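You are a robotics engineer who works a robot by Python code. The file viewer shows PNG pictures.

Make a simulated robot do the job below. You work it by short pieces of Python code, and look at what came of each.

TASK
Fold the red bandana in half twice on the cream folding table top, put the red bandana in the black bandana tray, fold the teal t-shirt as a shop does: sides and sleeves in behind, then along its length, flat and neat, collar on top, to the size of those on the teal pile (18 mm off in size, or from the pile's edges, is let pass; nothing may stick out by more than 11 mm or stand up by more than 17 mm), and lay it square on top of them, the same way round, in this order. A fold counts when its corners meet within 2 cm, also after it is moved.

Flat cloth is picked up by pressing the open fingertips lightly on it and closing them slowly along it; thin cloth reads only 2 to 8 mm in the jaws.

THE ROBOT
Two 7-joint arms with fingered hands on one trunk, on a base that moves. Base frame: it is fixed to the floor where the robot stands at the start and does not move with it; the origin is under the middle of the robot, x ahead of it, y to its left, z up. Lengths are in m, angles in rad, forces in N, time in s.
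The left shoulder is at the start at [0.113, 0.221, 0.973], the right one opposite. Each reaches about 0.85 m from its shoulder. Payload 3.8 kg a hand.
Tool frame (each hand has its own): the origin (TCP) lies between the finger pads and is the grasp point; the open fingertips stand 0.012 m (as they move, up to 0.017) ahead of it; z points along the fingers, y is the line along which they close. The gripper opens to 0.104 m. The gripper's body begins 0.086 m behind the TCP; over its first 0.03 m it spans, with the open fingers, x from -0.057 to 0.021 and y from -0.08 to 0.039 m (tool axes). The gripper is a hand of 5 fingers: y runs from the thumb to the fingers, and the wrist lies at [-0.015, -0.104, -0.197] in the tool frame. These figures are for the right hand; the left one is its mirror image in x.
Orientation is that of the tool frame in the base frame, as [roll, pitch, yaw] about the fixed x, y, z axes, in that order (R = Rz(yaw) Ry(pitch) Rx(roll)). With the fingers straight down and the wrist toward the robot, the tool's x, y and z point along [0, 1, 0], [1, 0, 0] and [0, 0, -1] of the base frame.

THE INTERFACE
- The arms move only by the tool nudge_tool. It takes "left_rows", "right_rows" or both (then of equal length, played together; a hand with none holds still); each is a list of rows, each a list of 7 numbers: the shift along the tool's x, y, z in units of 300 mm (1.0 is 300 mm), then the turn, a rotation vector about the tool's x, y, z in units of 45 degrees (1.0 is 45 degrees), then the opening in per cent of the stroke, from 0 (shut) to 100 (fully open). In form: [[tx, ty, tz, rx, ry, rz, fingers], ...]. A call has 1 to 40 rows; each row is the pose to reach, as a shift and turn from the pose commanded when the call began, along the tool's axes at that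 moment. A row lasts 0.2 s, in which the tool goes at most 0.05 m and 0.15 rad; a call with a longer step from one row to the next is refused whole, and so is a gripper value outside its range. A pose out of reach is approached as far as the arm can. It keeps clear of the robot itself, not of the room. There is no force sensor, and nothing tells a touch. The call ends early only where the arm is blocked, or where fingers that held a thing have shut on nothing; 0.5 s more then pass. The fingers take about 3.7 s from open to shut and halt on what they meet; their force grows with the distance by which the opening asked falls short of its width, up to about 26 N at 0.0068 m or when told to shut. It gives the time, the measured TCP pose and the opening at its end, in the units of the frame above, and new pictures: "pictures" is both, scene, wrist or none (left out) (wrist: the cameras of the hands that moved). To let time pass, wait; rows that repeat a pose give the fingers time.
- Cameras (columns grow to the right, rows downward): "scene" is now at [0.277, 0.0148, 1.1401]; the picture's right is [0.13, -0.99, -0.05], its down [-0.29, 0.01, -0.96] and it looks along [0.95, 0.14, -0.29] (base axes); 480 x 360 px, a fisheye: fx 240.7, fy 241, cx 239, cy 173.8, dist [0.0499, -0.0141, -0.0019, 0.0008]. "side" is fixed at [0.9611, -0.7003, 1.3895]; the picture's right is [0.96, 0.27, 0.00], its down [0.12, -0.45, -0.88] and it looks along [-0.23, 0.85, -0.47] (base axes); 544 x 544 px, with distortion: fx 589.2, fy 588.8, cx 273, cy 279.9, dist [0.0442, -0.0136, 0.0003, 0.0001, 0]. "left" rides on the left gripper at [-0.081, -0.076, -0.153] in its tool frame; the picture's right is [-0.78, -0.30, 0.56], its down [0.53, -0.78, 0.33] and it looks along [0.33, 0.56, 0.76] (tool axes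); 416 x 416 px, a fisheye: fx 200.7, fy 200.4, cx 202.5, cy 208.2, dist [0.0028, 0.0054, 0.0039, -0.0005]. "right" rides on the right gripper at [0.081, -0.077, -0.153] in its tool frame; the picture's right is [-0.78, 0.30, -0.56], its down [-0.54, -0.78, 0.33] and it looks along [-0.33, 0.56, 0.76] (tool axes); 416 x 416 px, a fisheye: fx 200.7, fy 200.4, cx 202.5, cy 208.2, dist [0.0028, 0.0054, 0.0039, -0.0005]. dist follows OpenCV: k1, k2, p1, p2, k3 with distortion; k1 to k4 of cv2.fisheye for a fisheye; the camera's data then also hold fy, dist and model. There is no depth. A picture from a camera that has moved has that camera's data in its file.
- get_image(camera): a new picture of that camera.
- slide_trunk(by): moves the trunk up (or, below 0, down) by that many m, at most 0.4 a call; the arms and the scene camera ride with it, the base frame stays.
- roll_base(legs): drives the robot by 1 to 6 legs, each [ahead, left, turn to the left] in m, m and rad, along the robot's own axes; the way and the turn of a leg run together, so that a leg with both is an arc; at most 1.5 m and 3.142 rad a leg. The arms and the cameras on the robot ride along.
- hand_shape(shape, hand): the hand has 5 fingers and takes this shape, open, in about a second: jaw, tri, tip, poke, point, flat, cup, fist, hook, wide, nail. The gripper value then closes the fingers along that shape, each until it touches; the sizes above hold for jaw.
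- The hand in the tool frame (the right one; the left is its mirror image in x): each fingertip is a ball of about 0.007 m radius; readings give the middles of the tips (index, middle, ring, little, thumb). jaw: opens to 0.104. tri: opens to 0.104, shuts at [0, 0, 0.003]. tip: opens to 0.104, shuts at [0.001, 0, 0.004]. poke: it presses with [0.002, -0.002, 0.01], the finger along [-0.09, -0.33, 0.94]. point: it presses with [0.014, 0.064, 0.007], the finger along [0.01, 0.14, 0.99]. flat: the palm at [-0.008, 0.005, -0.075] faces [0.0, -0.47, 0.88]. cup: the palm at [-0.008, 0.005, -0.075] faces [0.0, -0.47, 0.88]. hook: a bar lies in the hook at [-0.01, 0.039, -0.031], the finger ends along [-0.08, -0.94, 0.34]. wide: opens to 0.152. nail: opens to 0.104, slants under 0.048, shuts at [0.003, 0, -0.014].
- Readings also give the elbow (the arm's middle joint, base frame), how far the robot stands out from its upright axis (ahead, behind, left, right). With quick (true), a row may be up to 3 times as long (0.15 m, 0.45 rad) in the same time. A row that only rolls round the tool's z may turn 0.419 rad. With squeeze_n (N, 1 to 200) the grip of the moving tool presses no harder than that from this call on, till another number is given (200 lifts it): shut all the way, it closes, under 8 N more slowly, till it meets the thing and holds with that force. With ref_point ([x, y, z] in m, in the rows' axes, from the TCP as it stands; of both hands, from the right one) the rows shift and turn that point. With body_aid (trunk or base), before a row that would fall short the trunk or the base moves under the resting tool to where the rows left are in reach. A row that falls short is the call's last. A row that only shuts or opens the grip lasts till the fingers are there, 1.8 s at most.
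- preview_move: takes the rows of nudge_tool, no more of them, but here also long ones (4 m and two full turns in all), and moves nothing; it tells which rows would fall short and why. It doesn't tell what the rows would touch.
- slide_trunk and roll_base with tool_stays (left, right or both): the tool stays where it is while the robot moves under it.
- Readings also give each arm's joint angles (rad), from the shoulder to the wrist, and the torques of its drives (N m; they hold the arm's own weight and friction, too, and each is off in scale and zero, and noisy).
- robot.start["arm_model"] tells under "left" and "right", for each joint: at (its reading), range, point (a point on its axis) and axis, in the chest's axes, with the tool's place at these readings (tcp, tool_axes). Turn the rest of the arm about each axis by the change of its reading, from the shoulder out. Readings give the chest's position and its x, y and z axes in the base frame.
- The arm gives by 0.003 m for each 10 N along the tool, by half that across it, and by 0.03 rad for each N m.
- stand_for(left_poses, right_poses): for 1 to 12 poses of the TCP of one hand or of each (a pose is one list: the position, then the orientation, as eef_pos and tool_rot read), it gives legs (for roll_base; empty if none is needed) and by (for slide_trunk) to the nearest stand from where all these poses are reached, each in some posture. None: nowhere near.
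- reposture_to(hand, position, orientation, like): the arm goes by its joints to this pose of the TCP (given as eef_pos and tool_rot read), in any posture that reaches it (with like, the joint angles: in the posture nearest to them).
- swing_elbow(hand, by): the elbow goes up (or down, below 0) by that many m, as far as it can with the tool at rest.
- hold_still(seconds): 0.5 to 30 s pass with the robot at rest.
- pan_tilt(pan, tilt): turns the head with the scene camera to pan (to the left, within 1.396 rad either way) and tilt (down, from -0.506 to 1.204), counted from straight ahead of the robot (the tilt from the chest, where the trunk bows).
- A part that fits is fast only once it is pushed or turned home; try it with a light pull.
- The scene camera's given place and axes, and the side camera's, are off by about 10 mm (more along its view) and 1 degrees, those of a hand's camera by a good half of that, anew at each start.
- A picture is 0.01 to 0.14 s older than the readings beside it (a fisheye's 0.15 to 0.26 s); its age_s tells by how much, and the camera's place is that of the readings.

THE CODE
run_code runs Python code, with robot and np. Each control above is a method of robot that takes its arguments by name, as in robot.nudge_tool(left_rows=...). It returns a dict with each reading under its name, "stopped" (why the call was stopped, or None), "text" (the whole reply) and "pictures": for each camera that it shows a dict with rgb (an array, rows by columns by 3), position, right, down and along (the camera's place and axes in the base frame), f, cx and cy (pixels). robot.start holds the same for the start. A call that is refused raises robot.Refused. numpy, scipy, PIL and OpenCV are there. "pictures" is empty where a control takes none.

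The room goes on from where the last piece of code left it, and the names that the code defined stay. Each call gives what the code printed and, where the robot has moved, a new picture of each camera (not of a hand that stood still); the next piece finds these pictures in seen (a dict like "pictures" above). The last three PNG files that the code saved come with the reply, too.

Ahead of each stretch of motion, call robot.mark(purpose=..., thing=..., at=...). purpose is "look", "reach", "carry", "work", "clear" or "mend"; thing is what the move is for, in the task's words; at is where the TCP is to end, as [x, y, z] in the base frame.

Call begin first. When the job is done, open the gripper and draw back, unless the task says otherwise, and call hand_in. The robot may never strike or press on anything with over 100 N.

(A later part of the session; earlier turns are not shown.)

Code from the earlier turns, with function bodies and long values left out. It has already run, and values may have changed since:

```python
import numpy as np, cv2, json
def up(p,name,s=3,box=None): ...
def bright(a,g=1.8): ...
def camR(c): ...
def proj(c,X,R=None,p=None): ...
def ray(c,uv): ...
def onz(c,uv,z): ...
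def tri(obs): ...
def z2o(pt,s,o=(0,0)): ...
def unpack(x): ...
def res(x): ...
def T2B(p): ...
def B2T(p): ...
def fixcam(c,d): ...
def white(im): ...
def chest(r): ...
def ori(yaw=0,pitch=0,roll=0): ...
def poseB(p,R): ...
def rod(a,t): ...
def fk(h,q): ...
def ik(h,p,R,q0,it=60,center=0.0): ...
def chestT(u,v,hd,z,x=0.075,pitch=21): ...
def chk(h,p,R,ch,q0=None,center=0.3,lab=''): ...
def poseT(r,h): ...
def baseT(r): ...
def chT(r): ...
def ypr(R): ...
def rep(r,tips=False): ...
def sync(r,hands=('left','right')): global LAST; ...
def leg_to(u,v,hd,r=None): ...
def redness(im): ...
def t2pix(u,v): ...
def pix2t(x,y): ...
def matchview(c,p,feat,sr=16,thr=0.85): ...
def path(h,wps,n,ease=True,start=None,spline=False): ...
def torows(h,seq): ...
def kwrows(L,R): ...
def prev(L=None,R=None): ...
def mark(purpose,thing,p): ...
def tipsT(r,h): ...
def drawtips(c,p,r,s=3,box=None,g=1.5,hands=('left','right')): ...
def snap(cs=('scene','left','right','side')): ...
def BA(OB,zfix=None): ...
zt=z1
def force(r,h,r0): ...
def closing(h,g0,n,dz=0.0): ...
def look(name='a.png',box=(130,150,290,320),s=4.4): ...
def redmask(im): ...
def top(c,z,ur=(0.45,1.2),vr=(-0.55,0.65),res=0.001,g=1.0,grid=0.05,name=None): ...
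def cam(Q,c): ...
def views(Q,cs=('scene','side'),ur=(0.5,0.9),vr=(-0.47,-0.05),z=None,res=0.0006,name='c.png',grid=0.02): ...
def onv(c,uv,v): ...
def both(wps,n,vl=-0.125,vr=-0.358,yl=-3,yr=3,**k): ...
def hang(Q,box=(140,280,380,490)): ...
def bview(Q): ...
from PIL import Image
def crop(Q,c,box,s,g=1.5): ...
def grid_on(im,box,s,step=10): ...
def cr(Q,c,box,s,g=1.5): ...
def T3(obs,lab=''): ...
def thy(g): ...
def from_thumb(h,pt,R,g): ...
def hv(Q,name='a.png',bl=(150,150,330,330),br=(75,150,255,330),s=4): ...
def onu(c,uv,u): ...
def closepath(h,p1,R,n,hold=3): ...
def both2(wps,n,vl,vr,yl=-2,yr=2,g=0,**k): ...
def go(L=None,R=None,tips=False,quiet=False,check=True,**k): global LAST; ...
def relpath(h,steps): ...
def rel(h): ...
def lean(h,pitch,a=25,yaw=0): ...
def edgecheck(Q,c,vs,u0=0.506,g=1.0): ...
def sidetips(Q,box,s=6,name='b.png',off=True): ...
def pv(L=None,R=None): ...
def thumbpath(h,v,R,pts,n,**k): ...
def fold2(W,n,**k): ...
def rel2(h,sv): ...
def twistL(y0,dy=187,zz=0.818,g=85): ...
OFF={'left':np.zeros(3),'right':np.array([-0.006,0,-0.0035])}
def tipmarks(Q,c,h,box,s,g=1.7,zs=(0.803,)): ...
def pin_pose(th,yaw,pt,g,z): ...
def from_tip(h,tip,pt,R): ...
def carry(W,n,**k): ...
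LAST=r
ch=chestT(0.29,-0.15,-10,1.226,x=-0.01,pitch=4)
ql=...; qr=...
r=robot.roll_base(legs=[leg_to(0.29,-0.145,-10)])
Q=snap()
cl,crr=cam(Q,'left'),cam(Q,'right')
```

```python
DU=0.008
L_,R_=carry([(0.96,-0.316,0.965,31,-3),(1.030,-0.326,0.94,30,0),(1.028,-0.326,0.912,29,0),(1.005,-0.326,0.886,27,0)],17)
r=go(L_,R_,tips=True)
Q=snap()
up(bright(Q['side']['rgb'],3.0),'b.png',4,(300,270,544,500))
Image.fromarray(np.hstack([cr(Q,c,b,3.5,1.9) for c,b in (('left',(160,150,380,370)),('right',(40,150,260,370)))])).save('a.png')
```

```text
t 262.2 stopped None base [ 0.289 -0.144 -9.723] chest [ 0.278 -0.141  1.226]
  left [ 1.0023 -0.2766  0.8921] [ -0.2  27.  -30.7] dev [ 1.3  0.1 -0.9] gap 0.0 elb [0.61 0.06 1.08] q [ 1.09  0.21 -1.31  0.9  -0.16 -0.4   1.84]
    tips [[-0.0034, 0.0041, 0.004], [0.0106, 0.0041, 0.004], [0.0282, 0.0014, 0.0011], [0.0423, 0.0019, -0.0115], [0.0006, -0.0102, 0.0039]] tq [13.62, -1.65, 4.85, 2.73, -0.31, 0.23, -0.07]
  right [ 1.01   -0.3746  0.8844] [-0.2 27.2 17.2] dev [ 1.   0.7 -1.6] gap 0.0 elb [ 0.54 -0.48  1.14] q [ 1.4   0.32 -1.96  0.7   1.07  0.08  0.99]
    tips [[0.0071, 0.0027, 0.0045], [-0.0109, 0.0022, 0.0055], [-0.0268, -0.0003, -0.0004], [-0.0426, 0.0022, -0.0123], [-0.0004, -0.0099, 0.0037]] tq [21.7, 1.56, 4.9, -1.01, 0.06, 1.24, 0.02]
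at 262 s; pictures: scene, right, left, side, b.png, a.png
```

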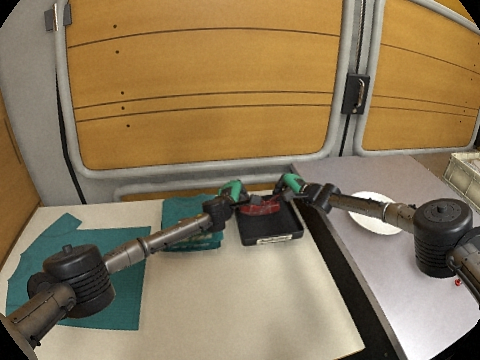

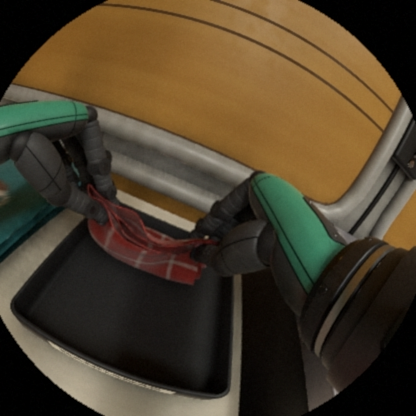

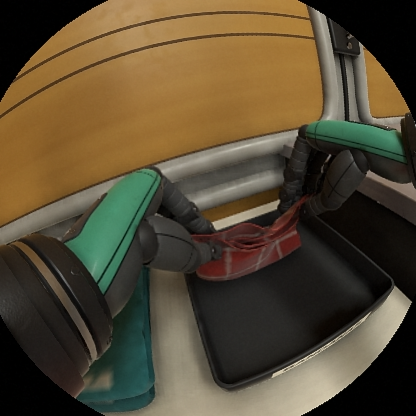

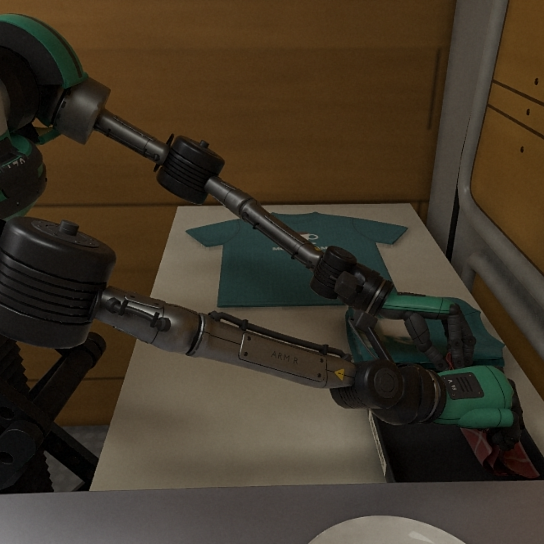

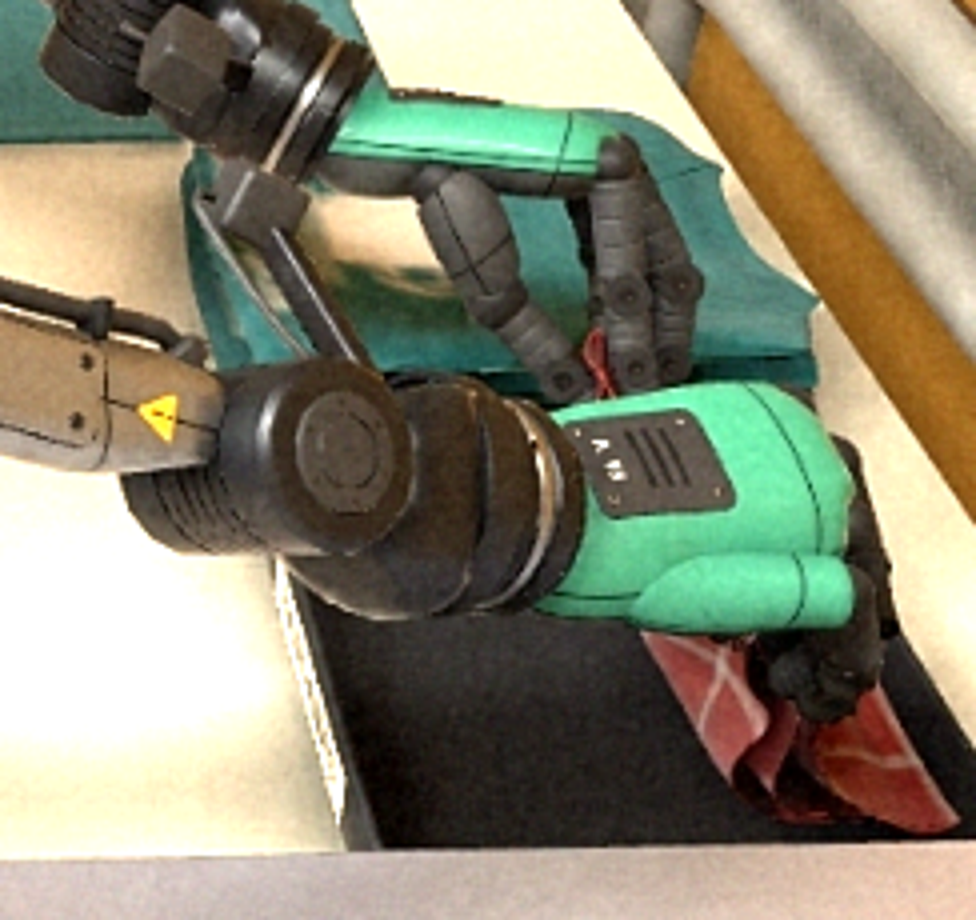

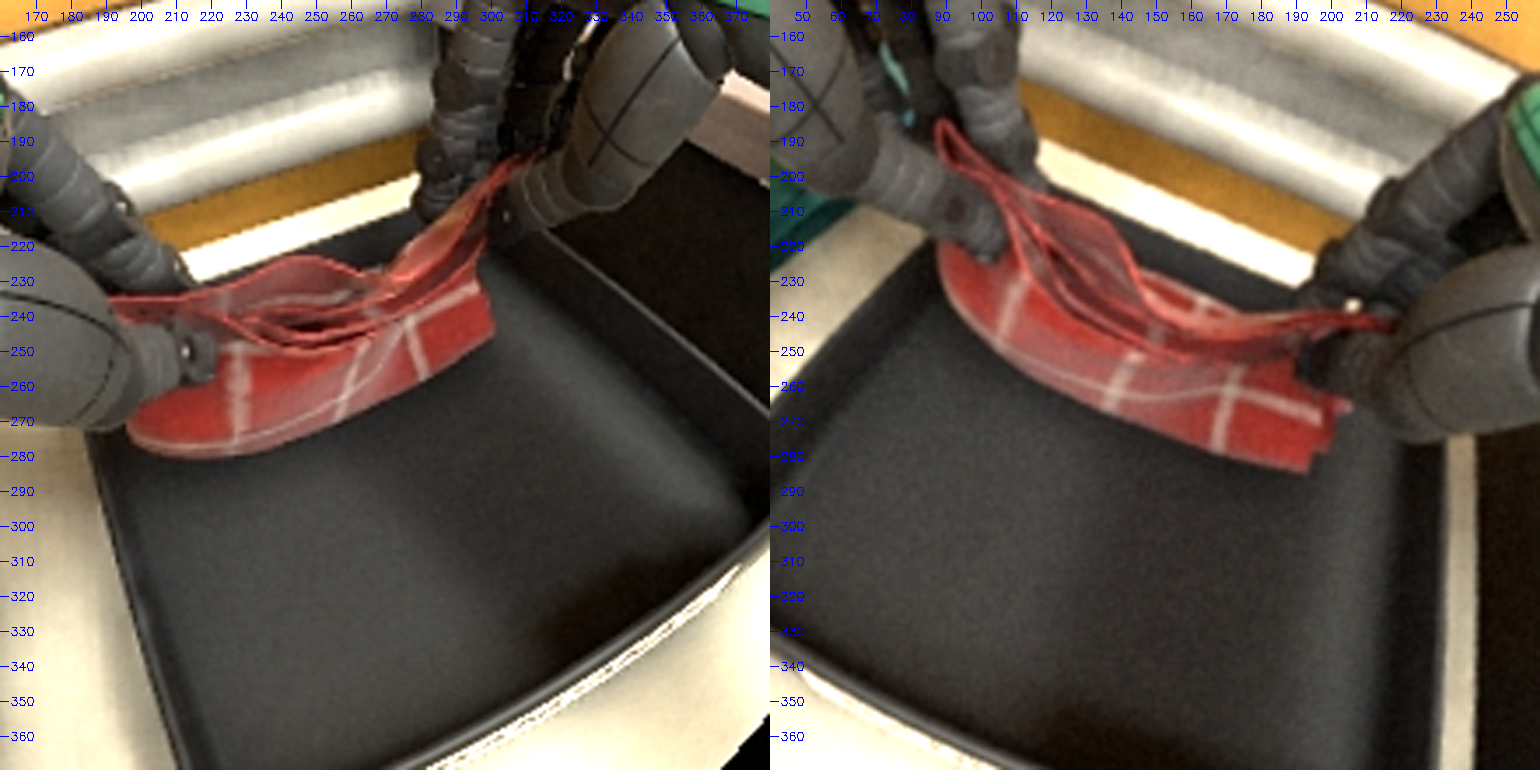

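```python
L_,R_=carry([(0.977,-0.326,0.864,25,0),(0.953,-0.326,0.849,24,0)],6)
r=go(L_,R_,tips=True)
Q=snap()
up(bright(Q['side']['rgb'],3.0),'b.png',4,(300,300,544,500))
Image.fromarray(np.hstack([cr(Q,c,b,3.5,1.9) for c,b in (('left',(160,130,380,350)),('right',(40,130,260,350)))])).save('a.png')
views(Q,cs=('left','right','scene'),ur=(0.86,1.10),vr=(-0.46,-0.21),res=0.0005,z=zt+0.01)
```

```text
t 264.7 stopped None base [ 0.289 -0.144 -9.723] chest [ 0.278 -0.141  1.226]
  left [ 0.9499 -0.2769  0.8556] [  0.2  23.9 -31.2] dev [ 0.9 -0.2 -0.4] gap 0.0 elb [0.59 0.09 1.05] q [ 0.96  0.29 -1.28  1.11 -0.21 -0.52  1.86]
    tips [[-0.0034, 0.0041, 0.004], [0.0106, 0.0041, 0.004], [0.0282, 0.0014, 0.0011], [0.0423, 0.0019, -0.0115], [0.0006, -0.0102, 0.0039]] tq [11.89, -1.31, 5.37, 3.36, -0.5, 0.29, -0.01]
  right [ 0.9586 -0.3744  0.8481] [ 0.3 23.9 16.9] dev [ 1.6  0.8 -0.9] gap 0.0 elb [ 0.49 -0.52  1.1 ] q [ 1.13  0.51 -1.45  1.    0.79 -0.14  0.8 ]
    tips [[0.0071, 0.0027, 0.0045], [-0.0109, 0.0022, 0.0055], [-0.0268, -0.0003, -0.0004], [-0.0426, 0.0022, -0.0123], [-0.0004, -0.0099, 0.0037]] tq [19.35, 1.57, 7.45, 2.17, 0.01, 1.42, -0.07]
at 265 s; pictures: scene, right, left, side, b.png, a.png, c.png
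```

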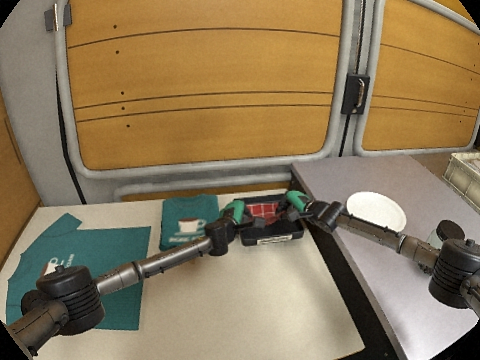

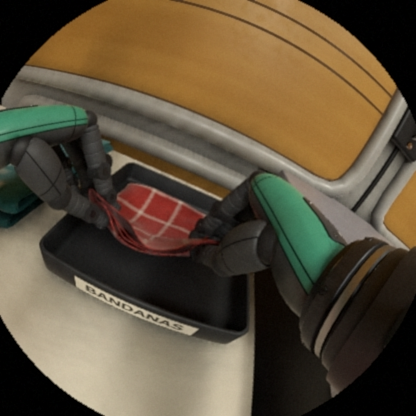

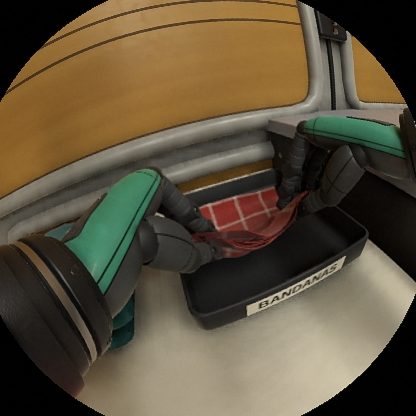

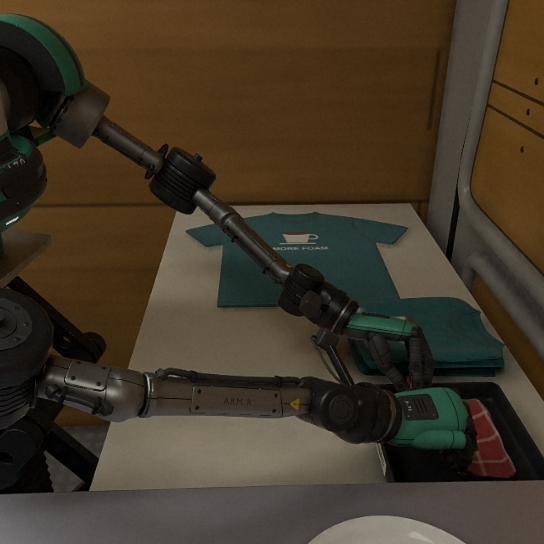

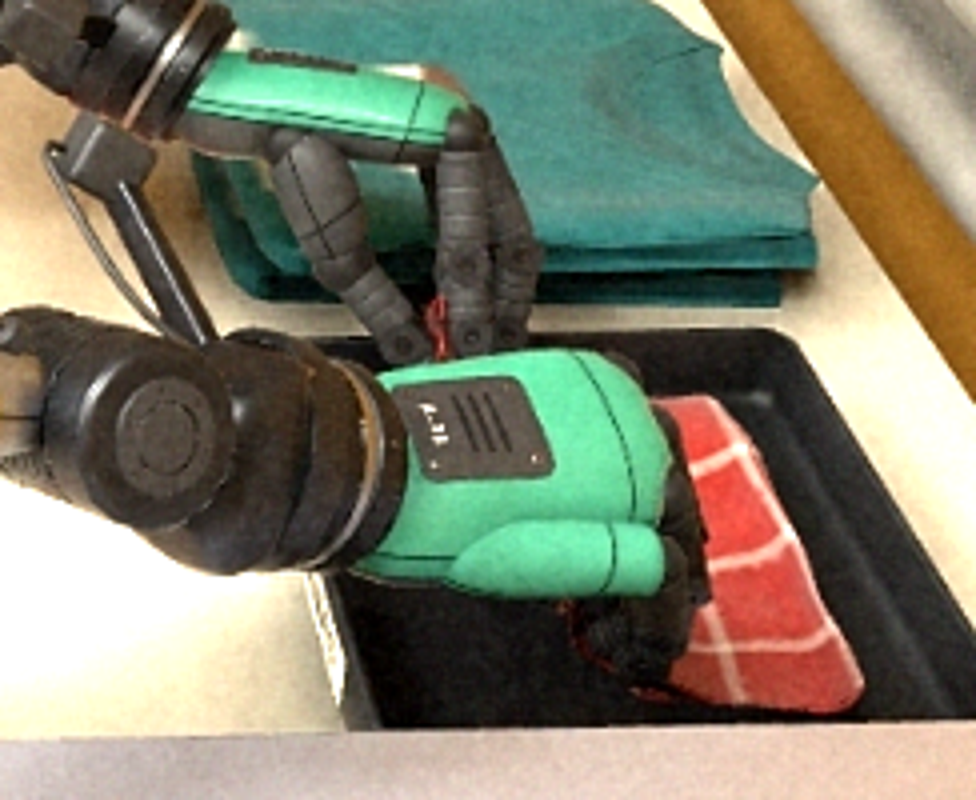

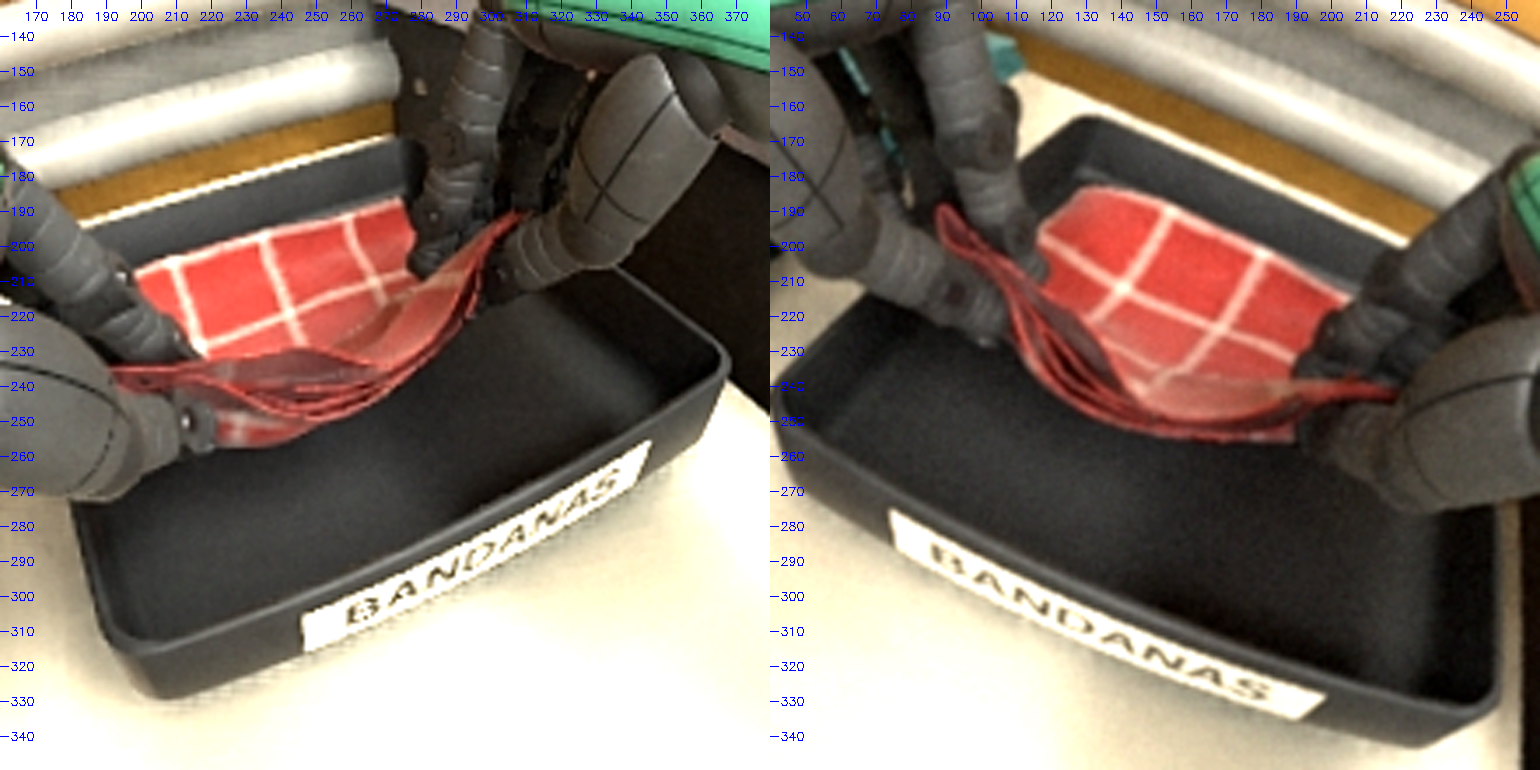

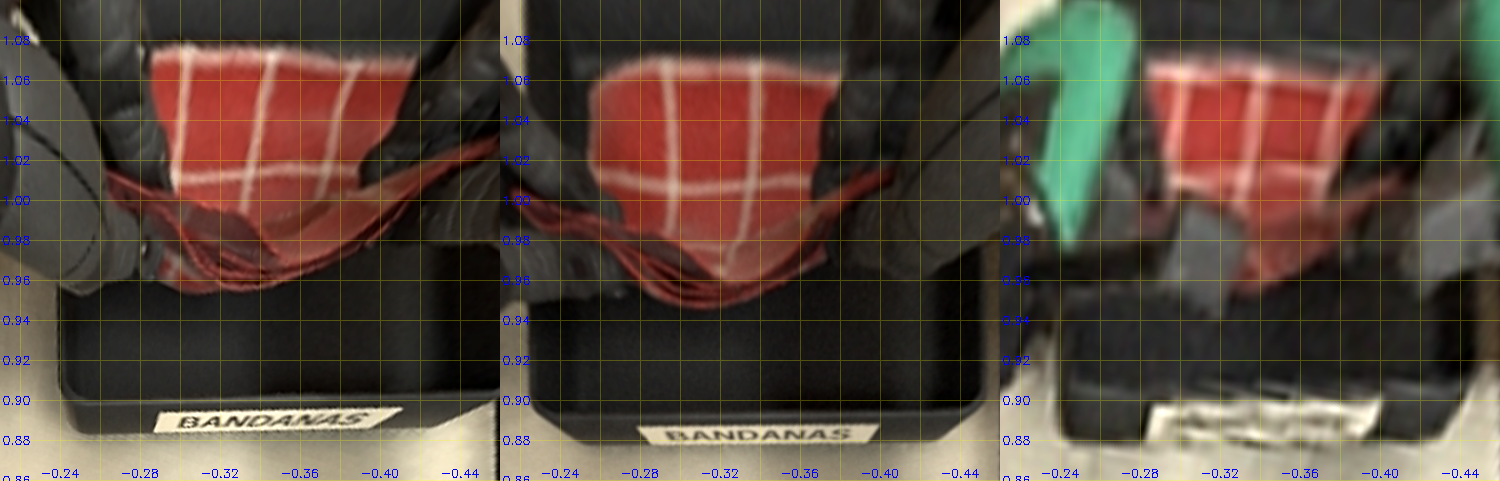

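```python
mark('clear','red bandana',(0.86,-0.37,0.93))
def rel3(h,sv):
    P=relpath(h,[(5,(-0.002,0,0.001),None,38),(3,(-0.03,0,0.012),None,40),(3,(-0.06,sv*0.004,0.04),None,42),(4,(-0.105,sv*0.012,0.085),None,45)])
    for i in range(5): P[i][2]=38.0
    return P
r=go(rel3('left',2),rel3('right',0),tips=True)
Q=snap()
up(bright(Q['side']['rgb'],3.0),'b.png',5,(350,340,544,500))
Image.fromarray(np.hstack([cr(Q,c,b,4.5,1.9) for c,b in (('left',(180,150,340,310)),('right',(70,150,230,310)))])).save('a.png')
views(Q,cs=('left','right','side'),ur=(0.86,1.10),vr=(-0.46,-0.21),res=0.0005,z=zt+0.01)
```

```text
t 269.5 stopped None base [ 0.289 -0.144 -9.723] chest [ 0.277 -0.141  1.227]
  left [ 0.8448 -0.2526  0.9407] [  0.1  24.  -31.1] dev [ 0.8  0.1 -0.3] gap 0.0462 elb [0.58 0.17 1.06] q [ 0.93  0.59 -1.29  1.82 -0.09 -0.92  1.79]
    tips [[-0.0061, 0.0296, 0.004], [0.0104, 0.0296, 0.0039], [0.0285, 0.0311, 0.0005], [0.0437, 0.0326, -0.0119], [0.0003, -0.0312, 0.003]] tq [10.06, -0.48, 6.43, 3.39, -0.75, 0.42, -0.07]
  right [ 0.8531 -0.3748  0.9334] [-0.1 23.8 17.2] dev [ 1.1  0.5 -0.6] gap 0.0459 elb [ 0.4 -0.6  1.1] q [ 0.88  0.9  -1.09  1.75  0.51 -0.5   0.99]
    tips [[0.0052, 0.0307, 0.0043], [-0.0111, 0.03, 0.0039], [-0.0276, 0.0314, 0.0003], [-0.0433, 0.0332, -0.0121], [-0.0003, -0.0303, 0.0027]] tq [15.23, 4.69, 9.04, 3.12, -0.12, 1.4, -0.12]
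at 269 s; pictures: scene, right, left, side, b.png, a.png, c.png
```

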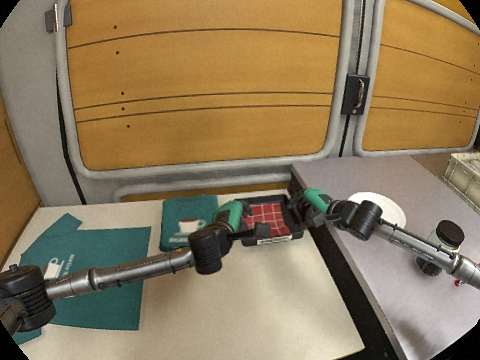

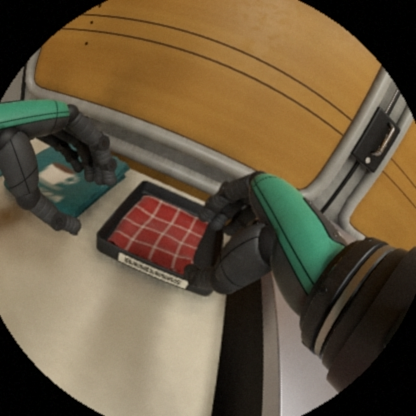

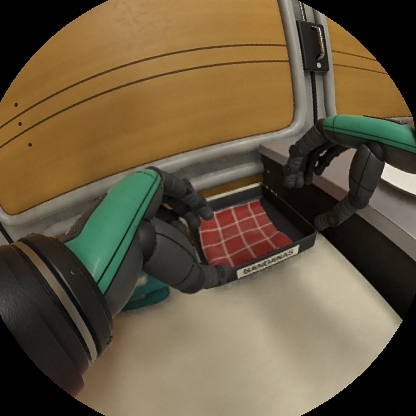

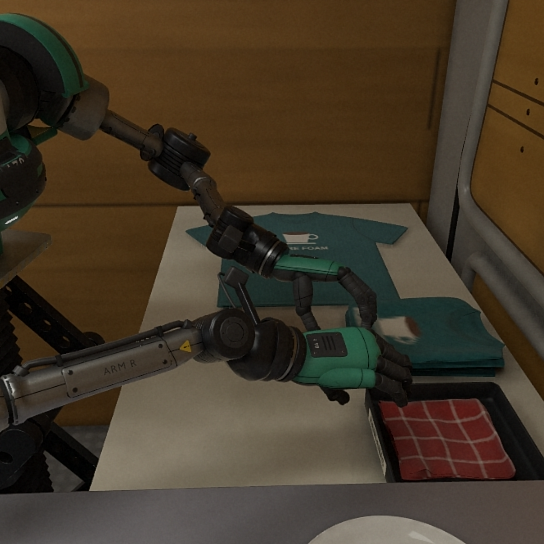

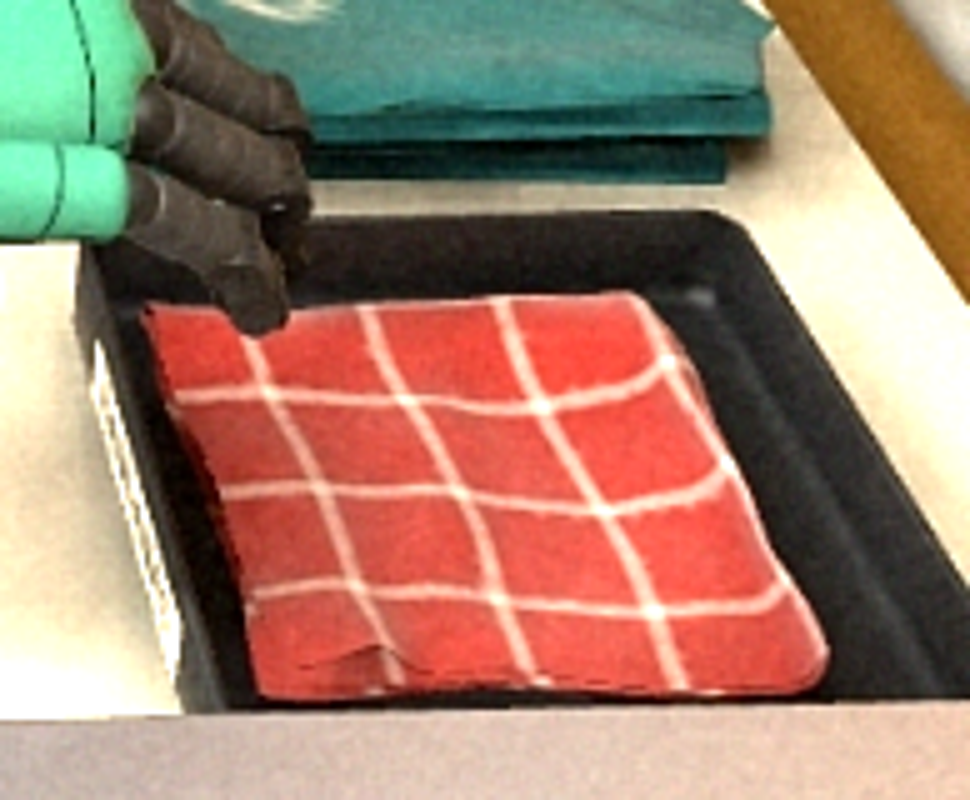

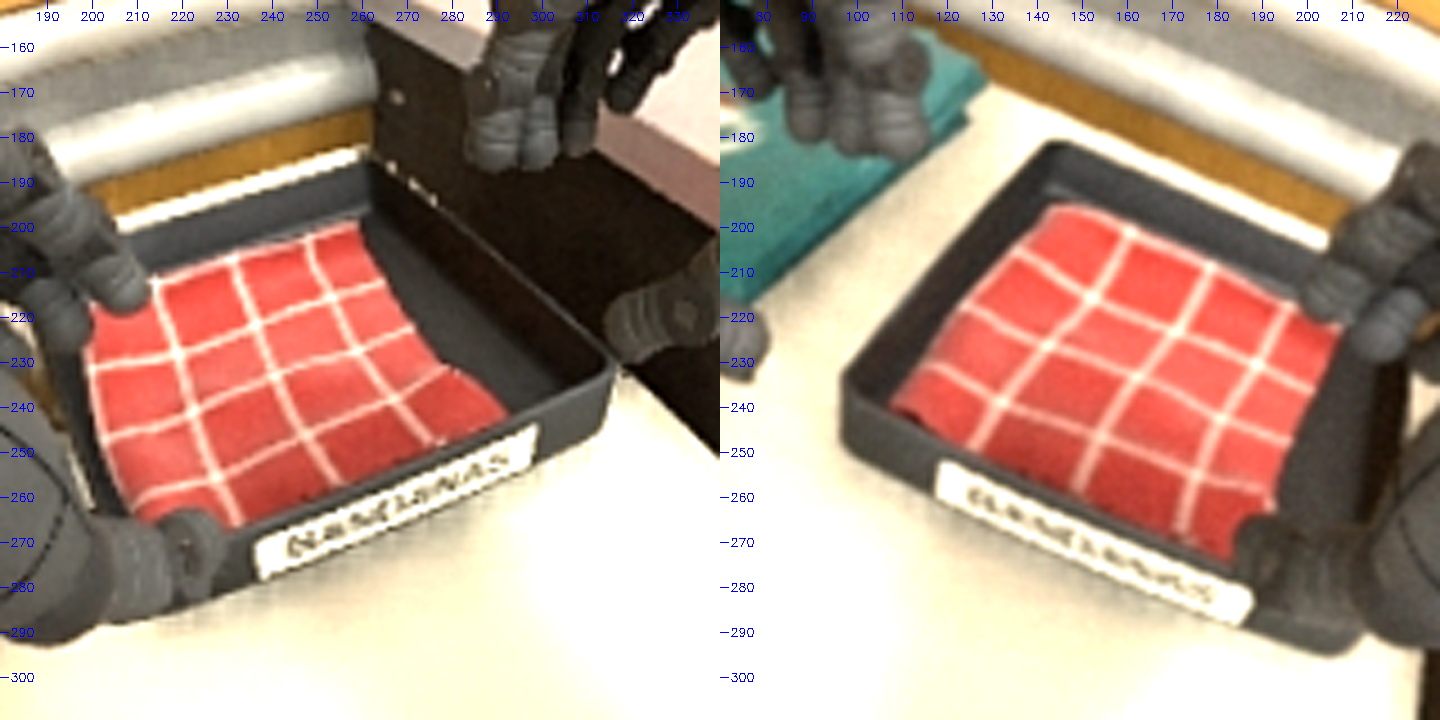

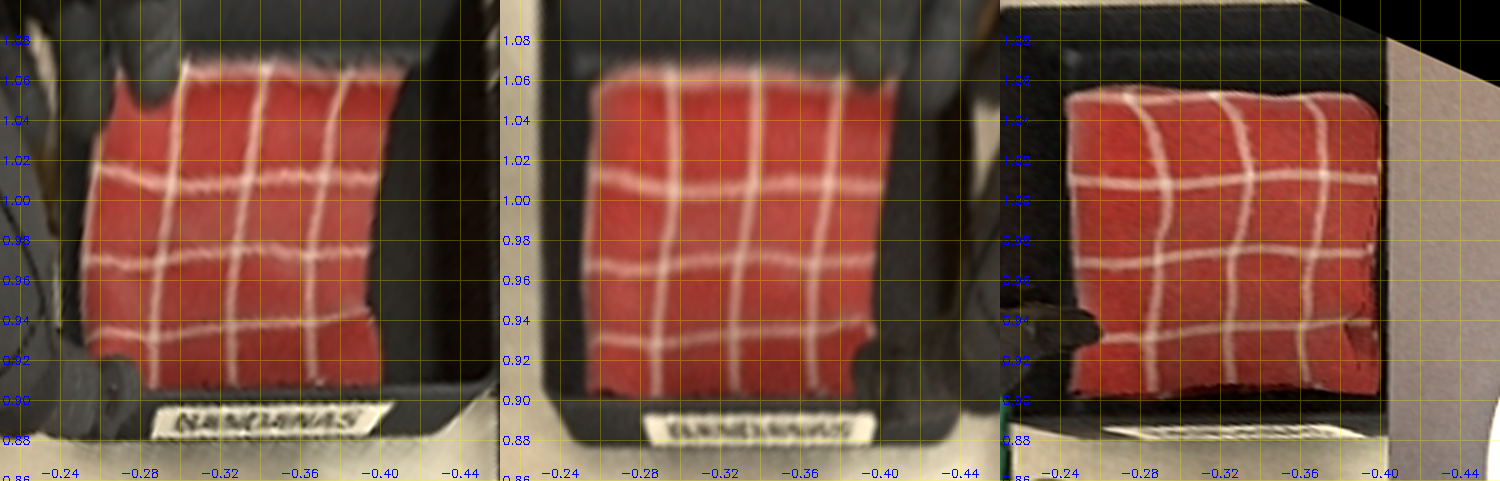

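```python
def avg(c,n=6):
    ims=[robot.get_image(camera=c)['pictures'][c] for _ in range(n)]
    d=dict(ims[-1]); d['rgb']=np.mean([i['rgb'].astype(float) for i in ims],0); return d
t0=LAST['time_s']
sd=avg('side',6)
im=np.clip(sd['rgb']*3.2,0,255).astype(np.uint8)
Image.fromarray(cv2.resize(im[440:490,385:465],None,fx=14,fy=14,interpolation=cv2.INTER_CUBIC)).save('a.png')
Image.fromarray(cv2.resize(im[285:390,335:515],None,fx=6,fy=6,interpolation=cv2.INTER_CUBIC)).save('b.png')
Image.fromarray(cv2.resize(im[195:320,175:420],None,fx=5,fy=5,interpolation=cv2.INTER_CUBIC)).save('c.png')
```

```text
at 269 s; pictures: a.png, b.png, c.png
```

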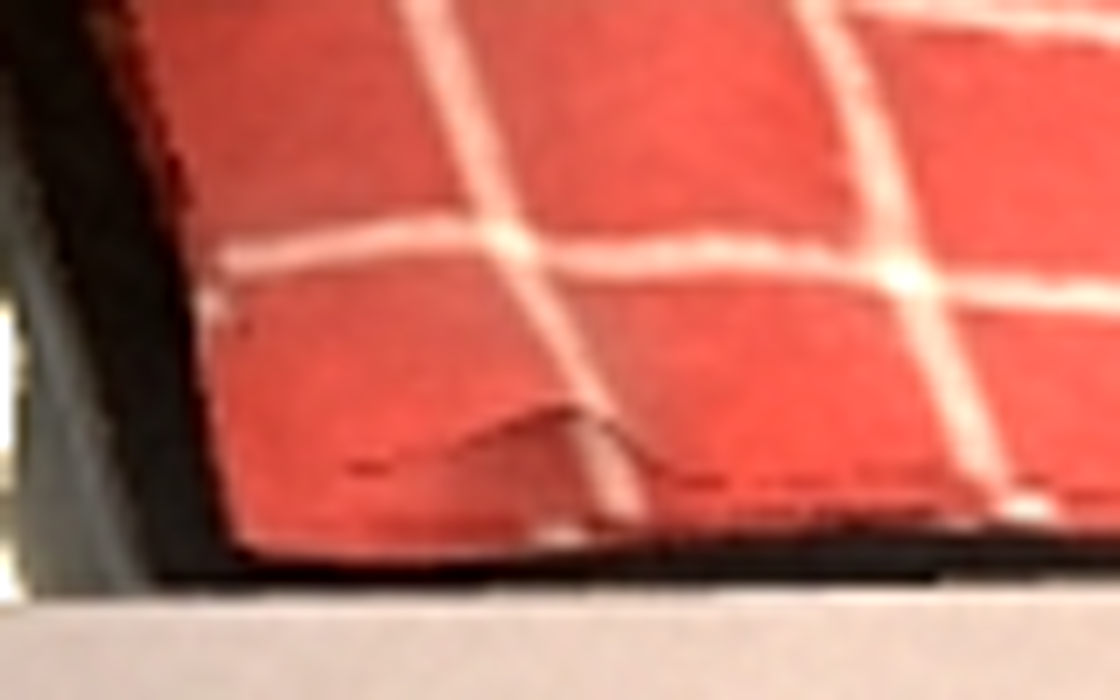

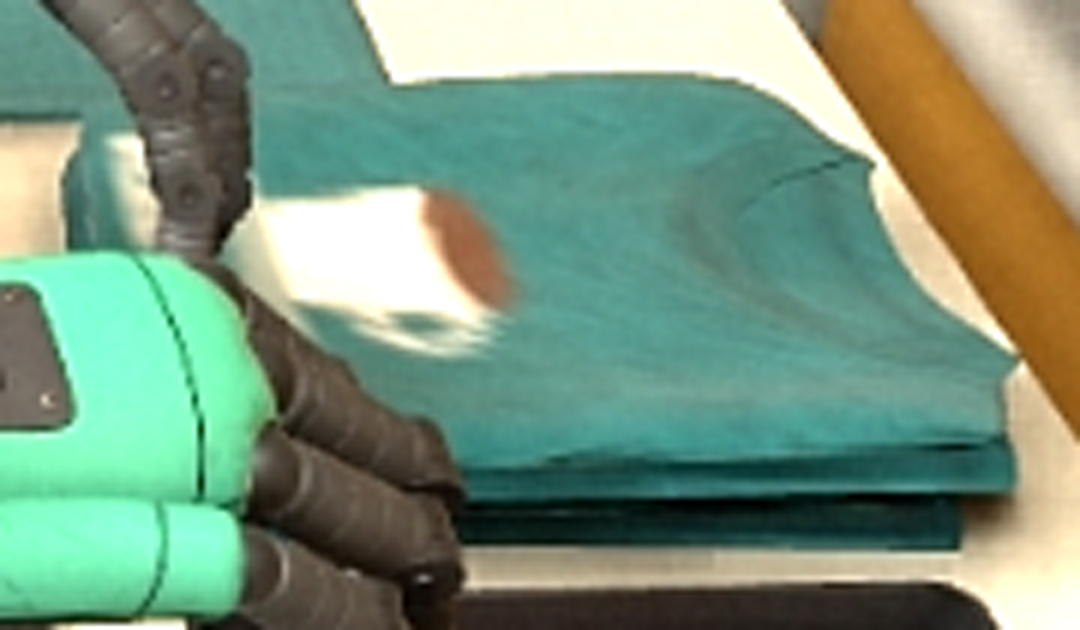

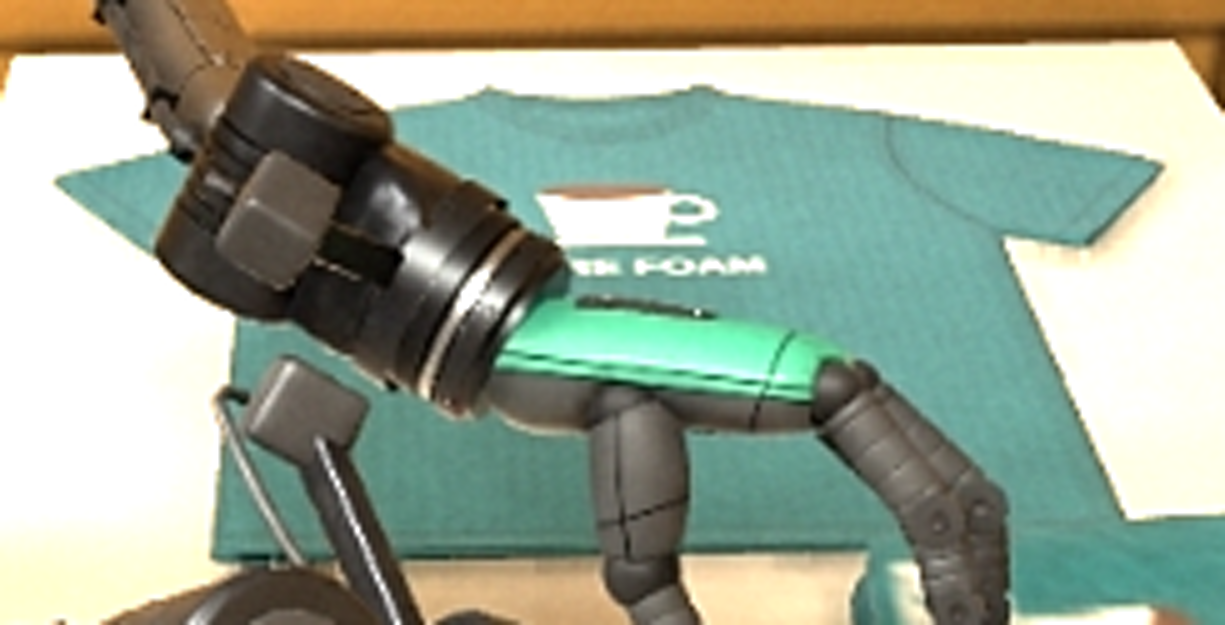

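```python
mark('reach','teal t-shirt',(0.64,0.06,0.83))
r=robot.roll_base(legs=[leg_to(0.045,0.01,0)]); sync(r); rep(r); print(r['stopped'])
Q=snap()
sc=avg('scene',5); sd=avg('side',5)
Q['scene']=dict(sc,rgb=sc['rgb'].astype(np.uint8)); Q['side']=dict(sd,rgb=sd['rgb'].astype(np.uint8))
views(Q,cs=('scene','side'),ur=(0.48,1.17),vr=(-0.25,0.62),res=0.001,grid=0.05)
Image.fromarray(np.hstack([cv2.resize(bright(Q[c]['rgb'],1.6),None,fx=2,fy=2,interpolation=cv2.INTER_CUBIC) for c in ('left','right')])).save('a.png')
up(Q['scene']['rgb'],'b.png',2.5)
```

```text
t 272.0 stopped None base [ 0.045  0.007 -0.212] chest [0.032 0.01  1.227]
  left [ 0.6111 -0.0058  0.9414] [  9.7  24.1 -31.1] dev [0. 0. 0.] gap 0.0464 elb [0.28 0.37 1.06] q [ 0.93  0.59 -1.29  1.82 -0.09 -0.92  1.79]
  right [ 0.6398 -0.1243  0.9345] [ 9.8 24.  16.8] dev [0. 0. 0.] gap 0.046 elb [ 0.23 -0.43  1.1 ] q [ 0.88  0.9  -1.09  1.75  0.51 -0.5   0.99]
None
at 272 s; pictures: scene, right, left, side, c.png, a.png, b.png
```

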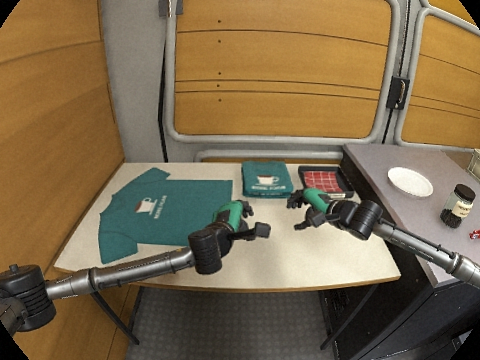

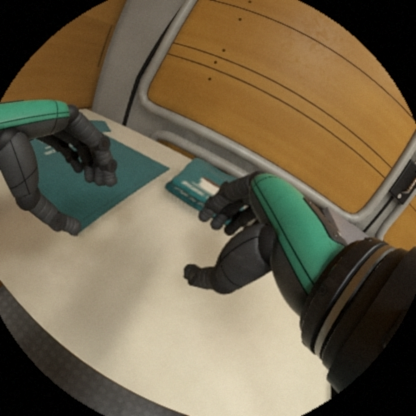

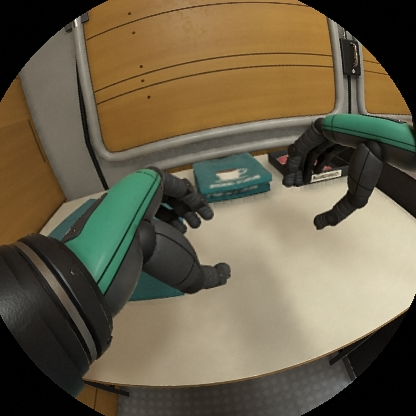

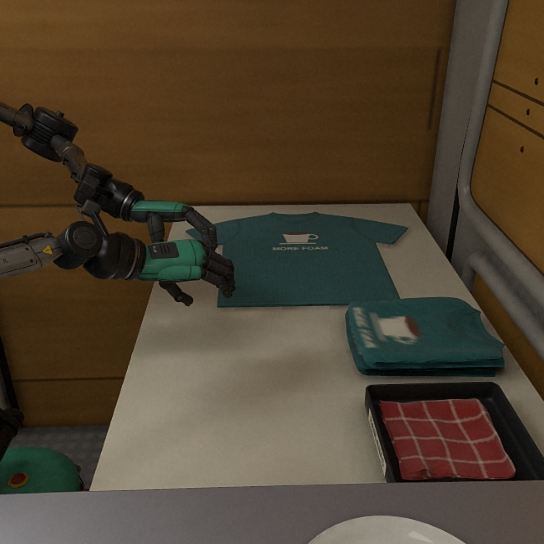

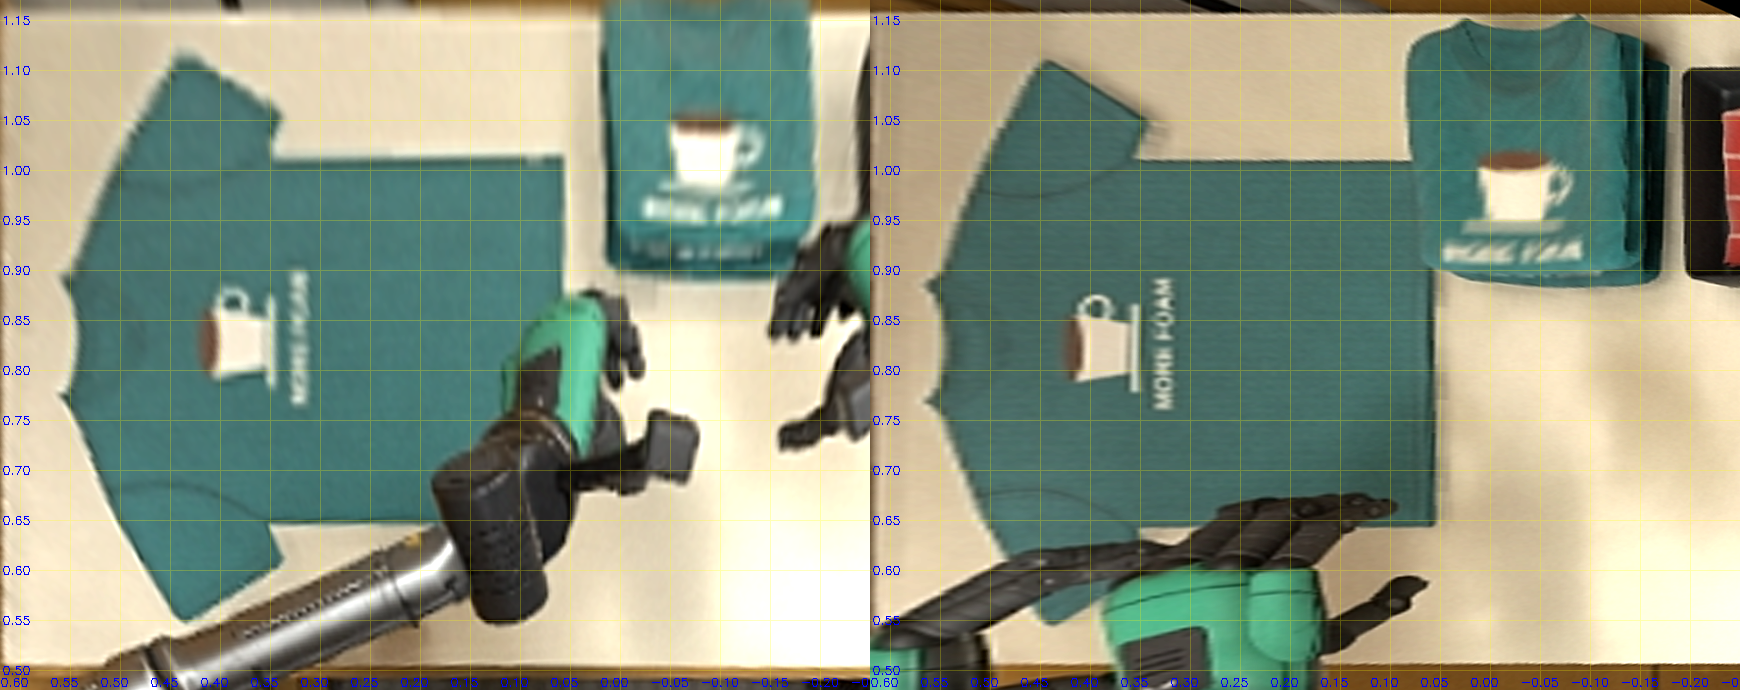

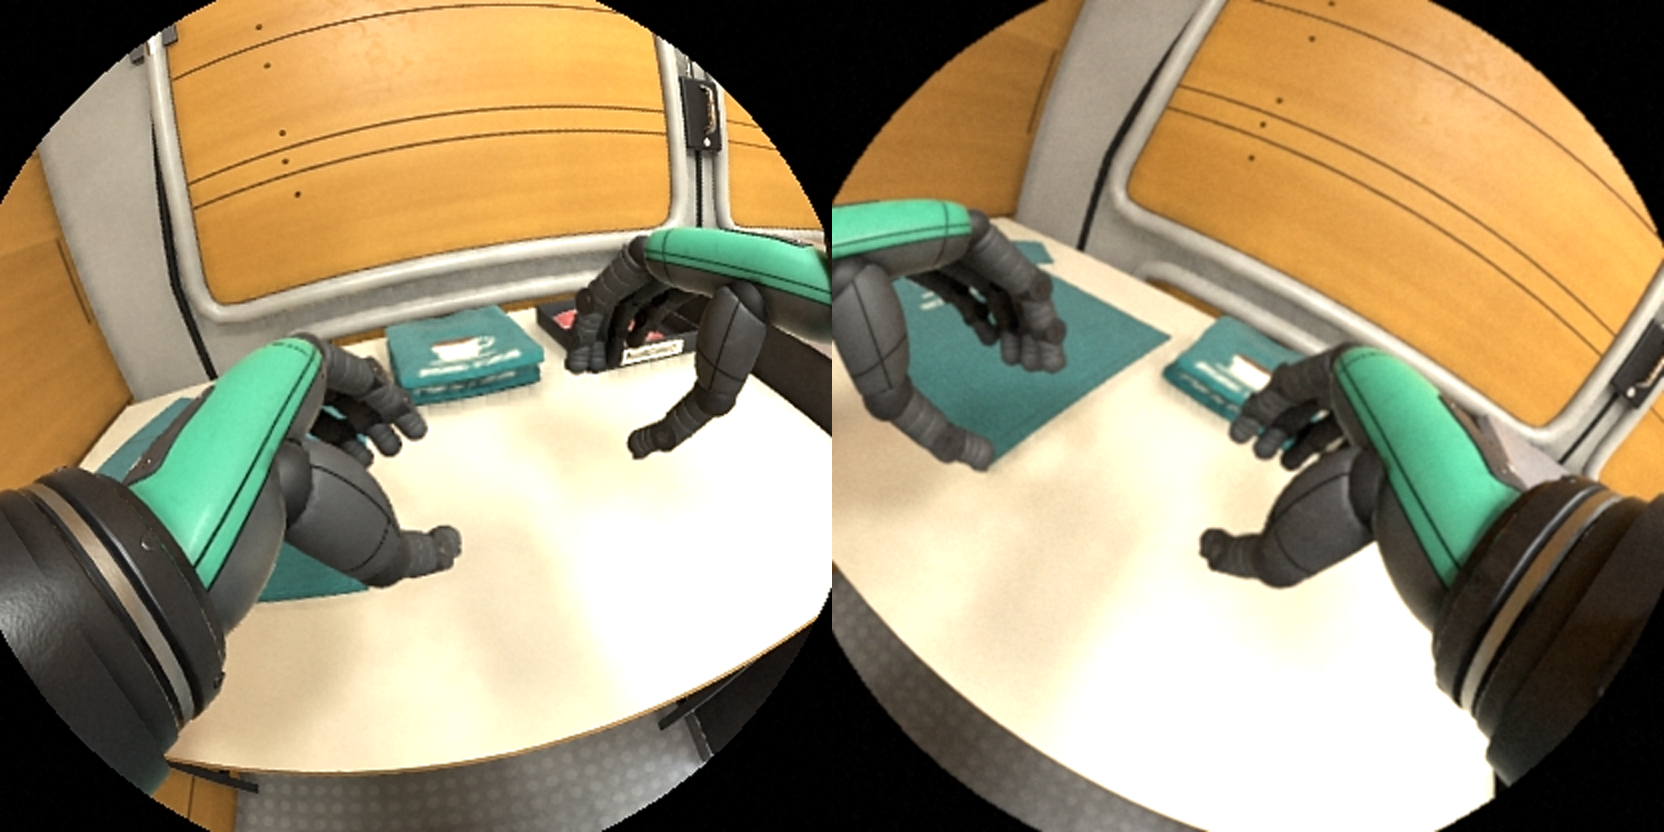

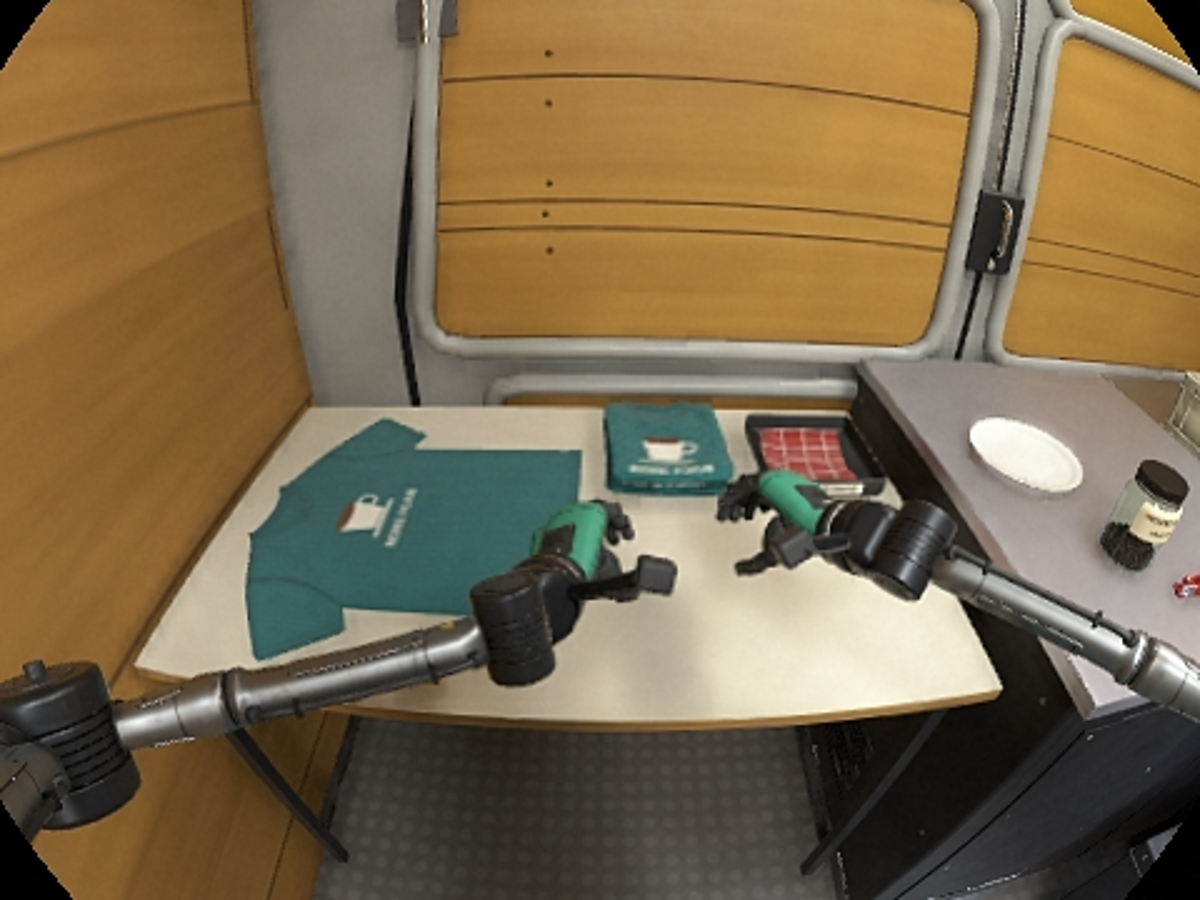

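```python
QP=Q
views(Q,cs=('scene','side','left'),ur=(0.85,1.17),vr=(-0.23,0.05),res=0.0005,grid=0.02,z=0.832)
Image.fromarray(np.hstack([cr(Q,'scene',(230,150,310,210),9,1.3),cr(Q,'left',(185,145,280,216),7.6,1.8)[:540]])).save('a.png')
Image.fromarray(cr(Q,'side',(335,285,515,390),7,3.0)).save('b.png')
```

```text
at 272 s; pictures: c.png, a.png, b.png
```

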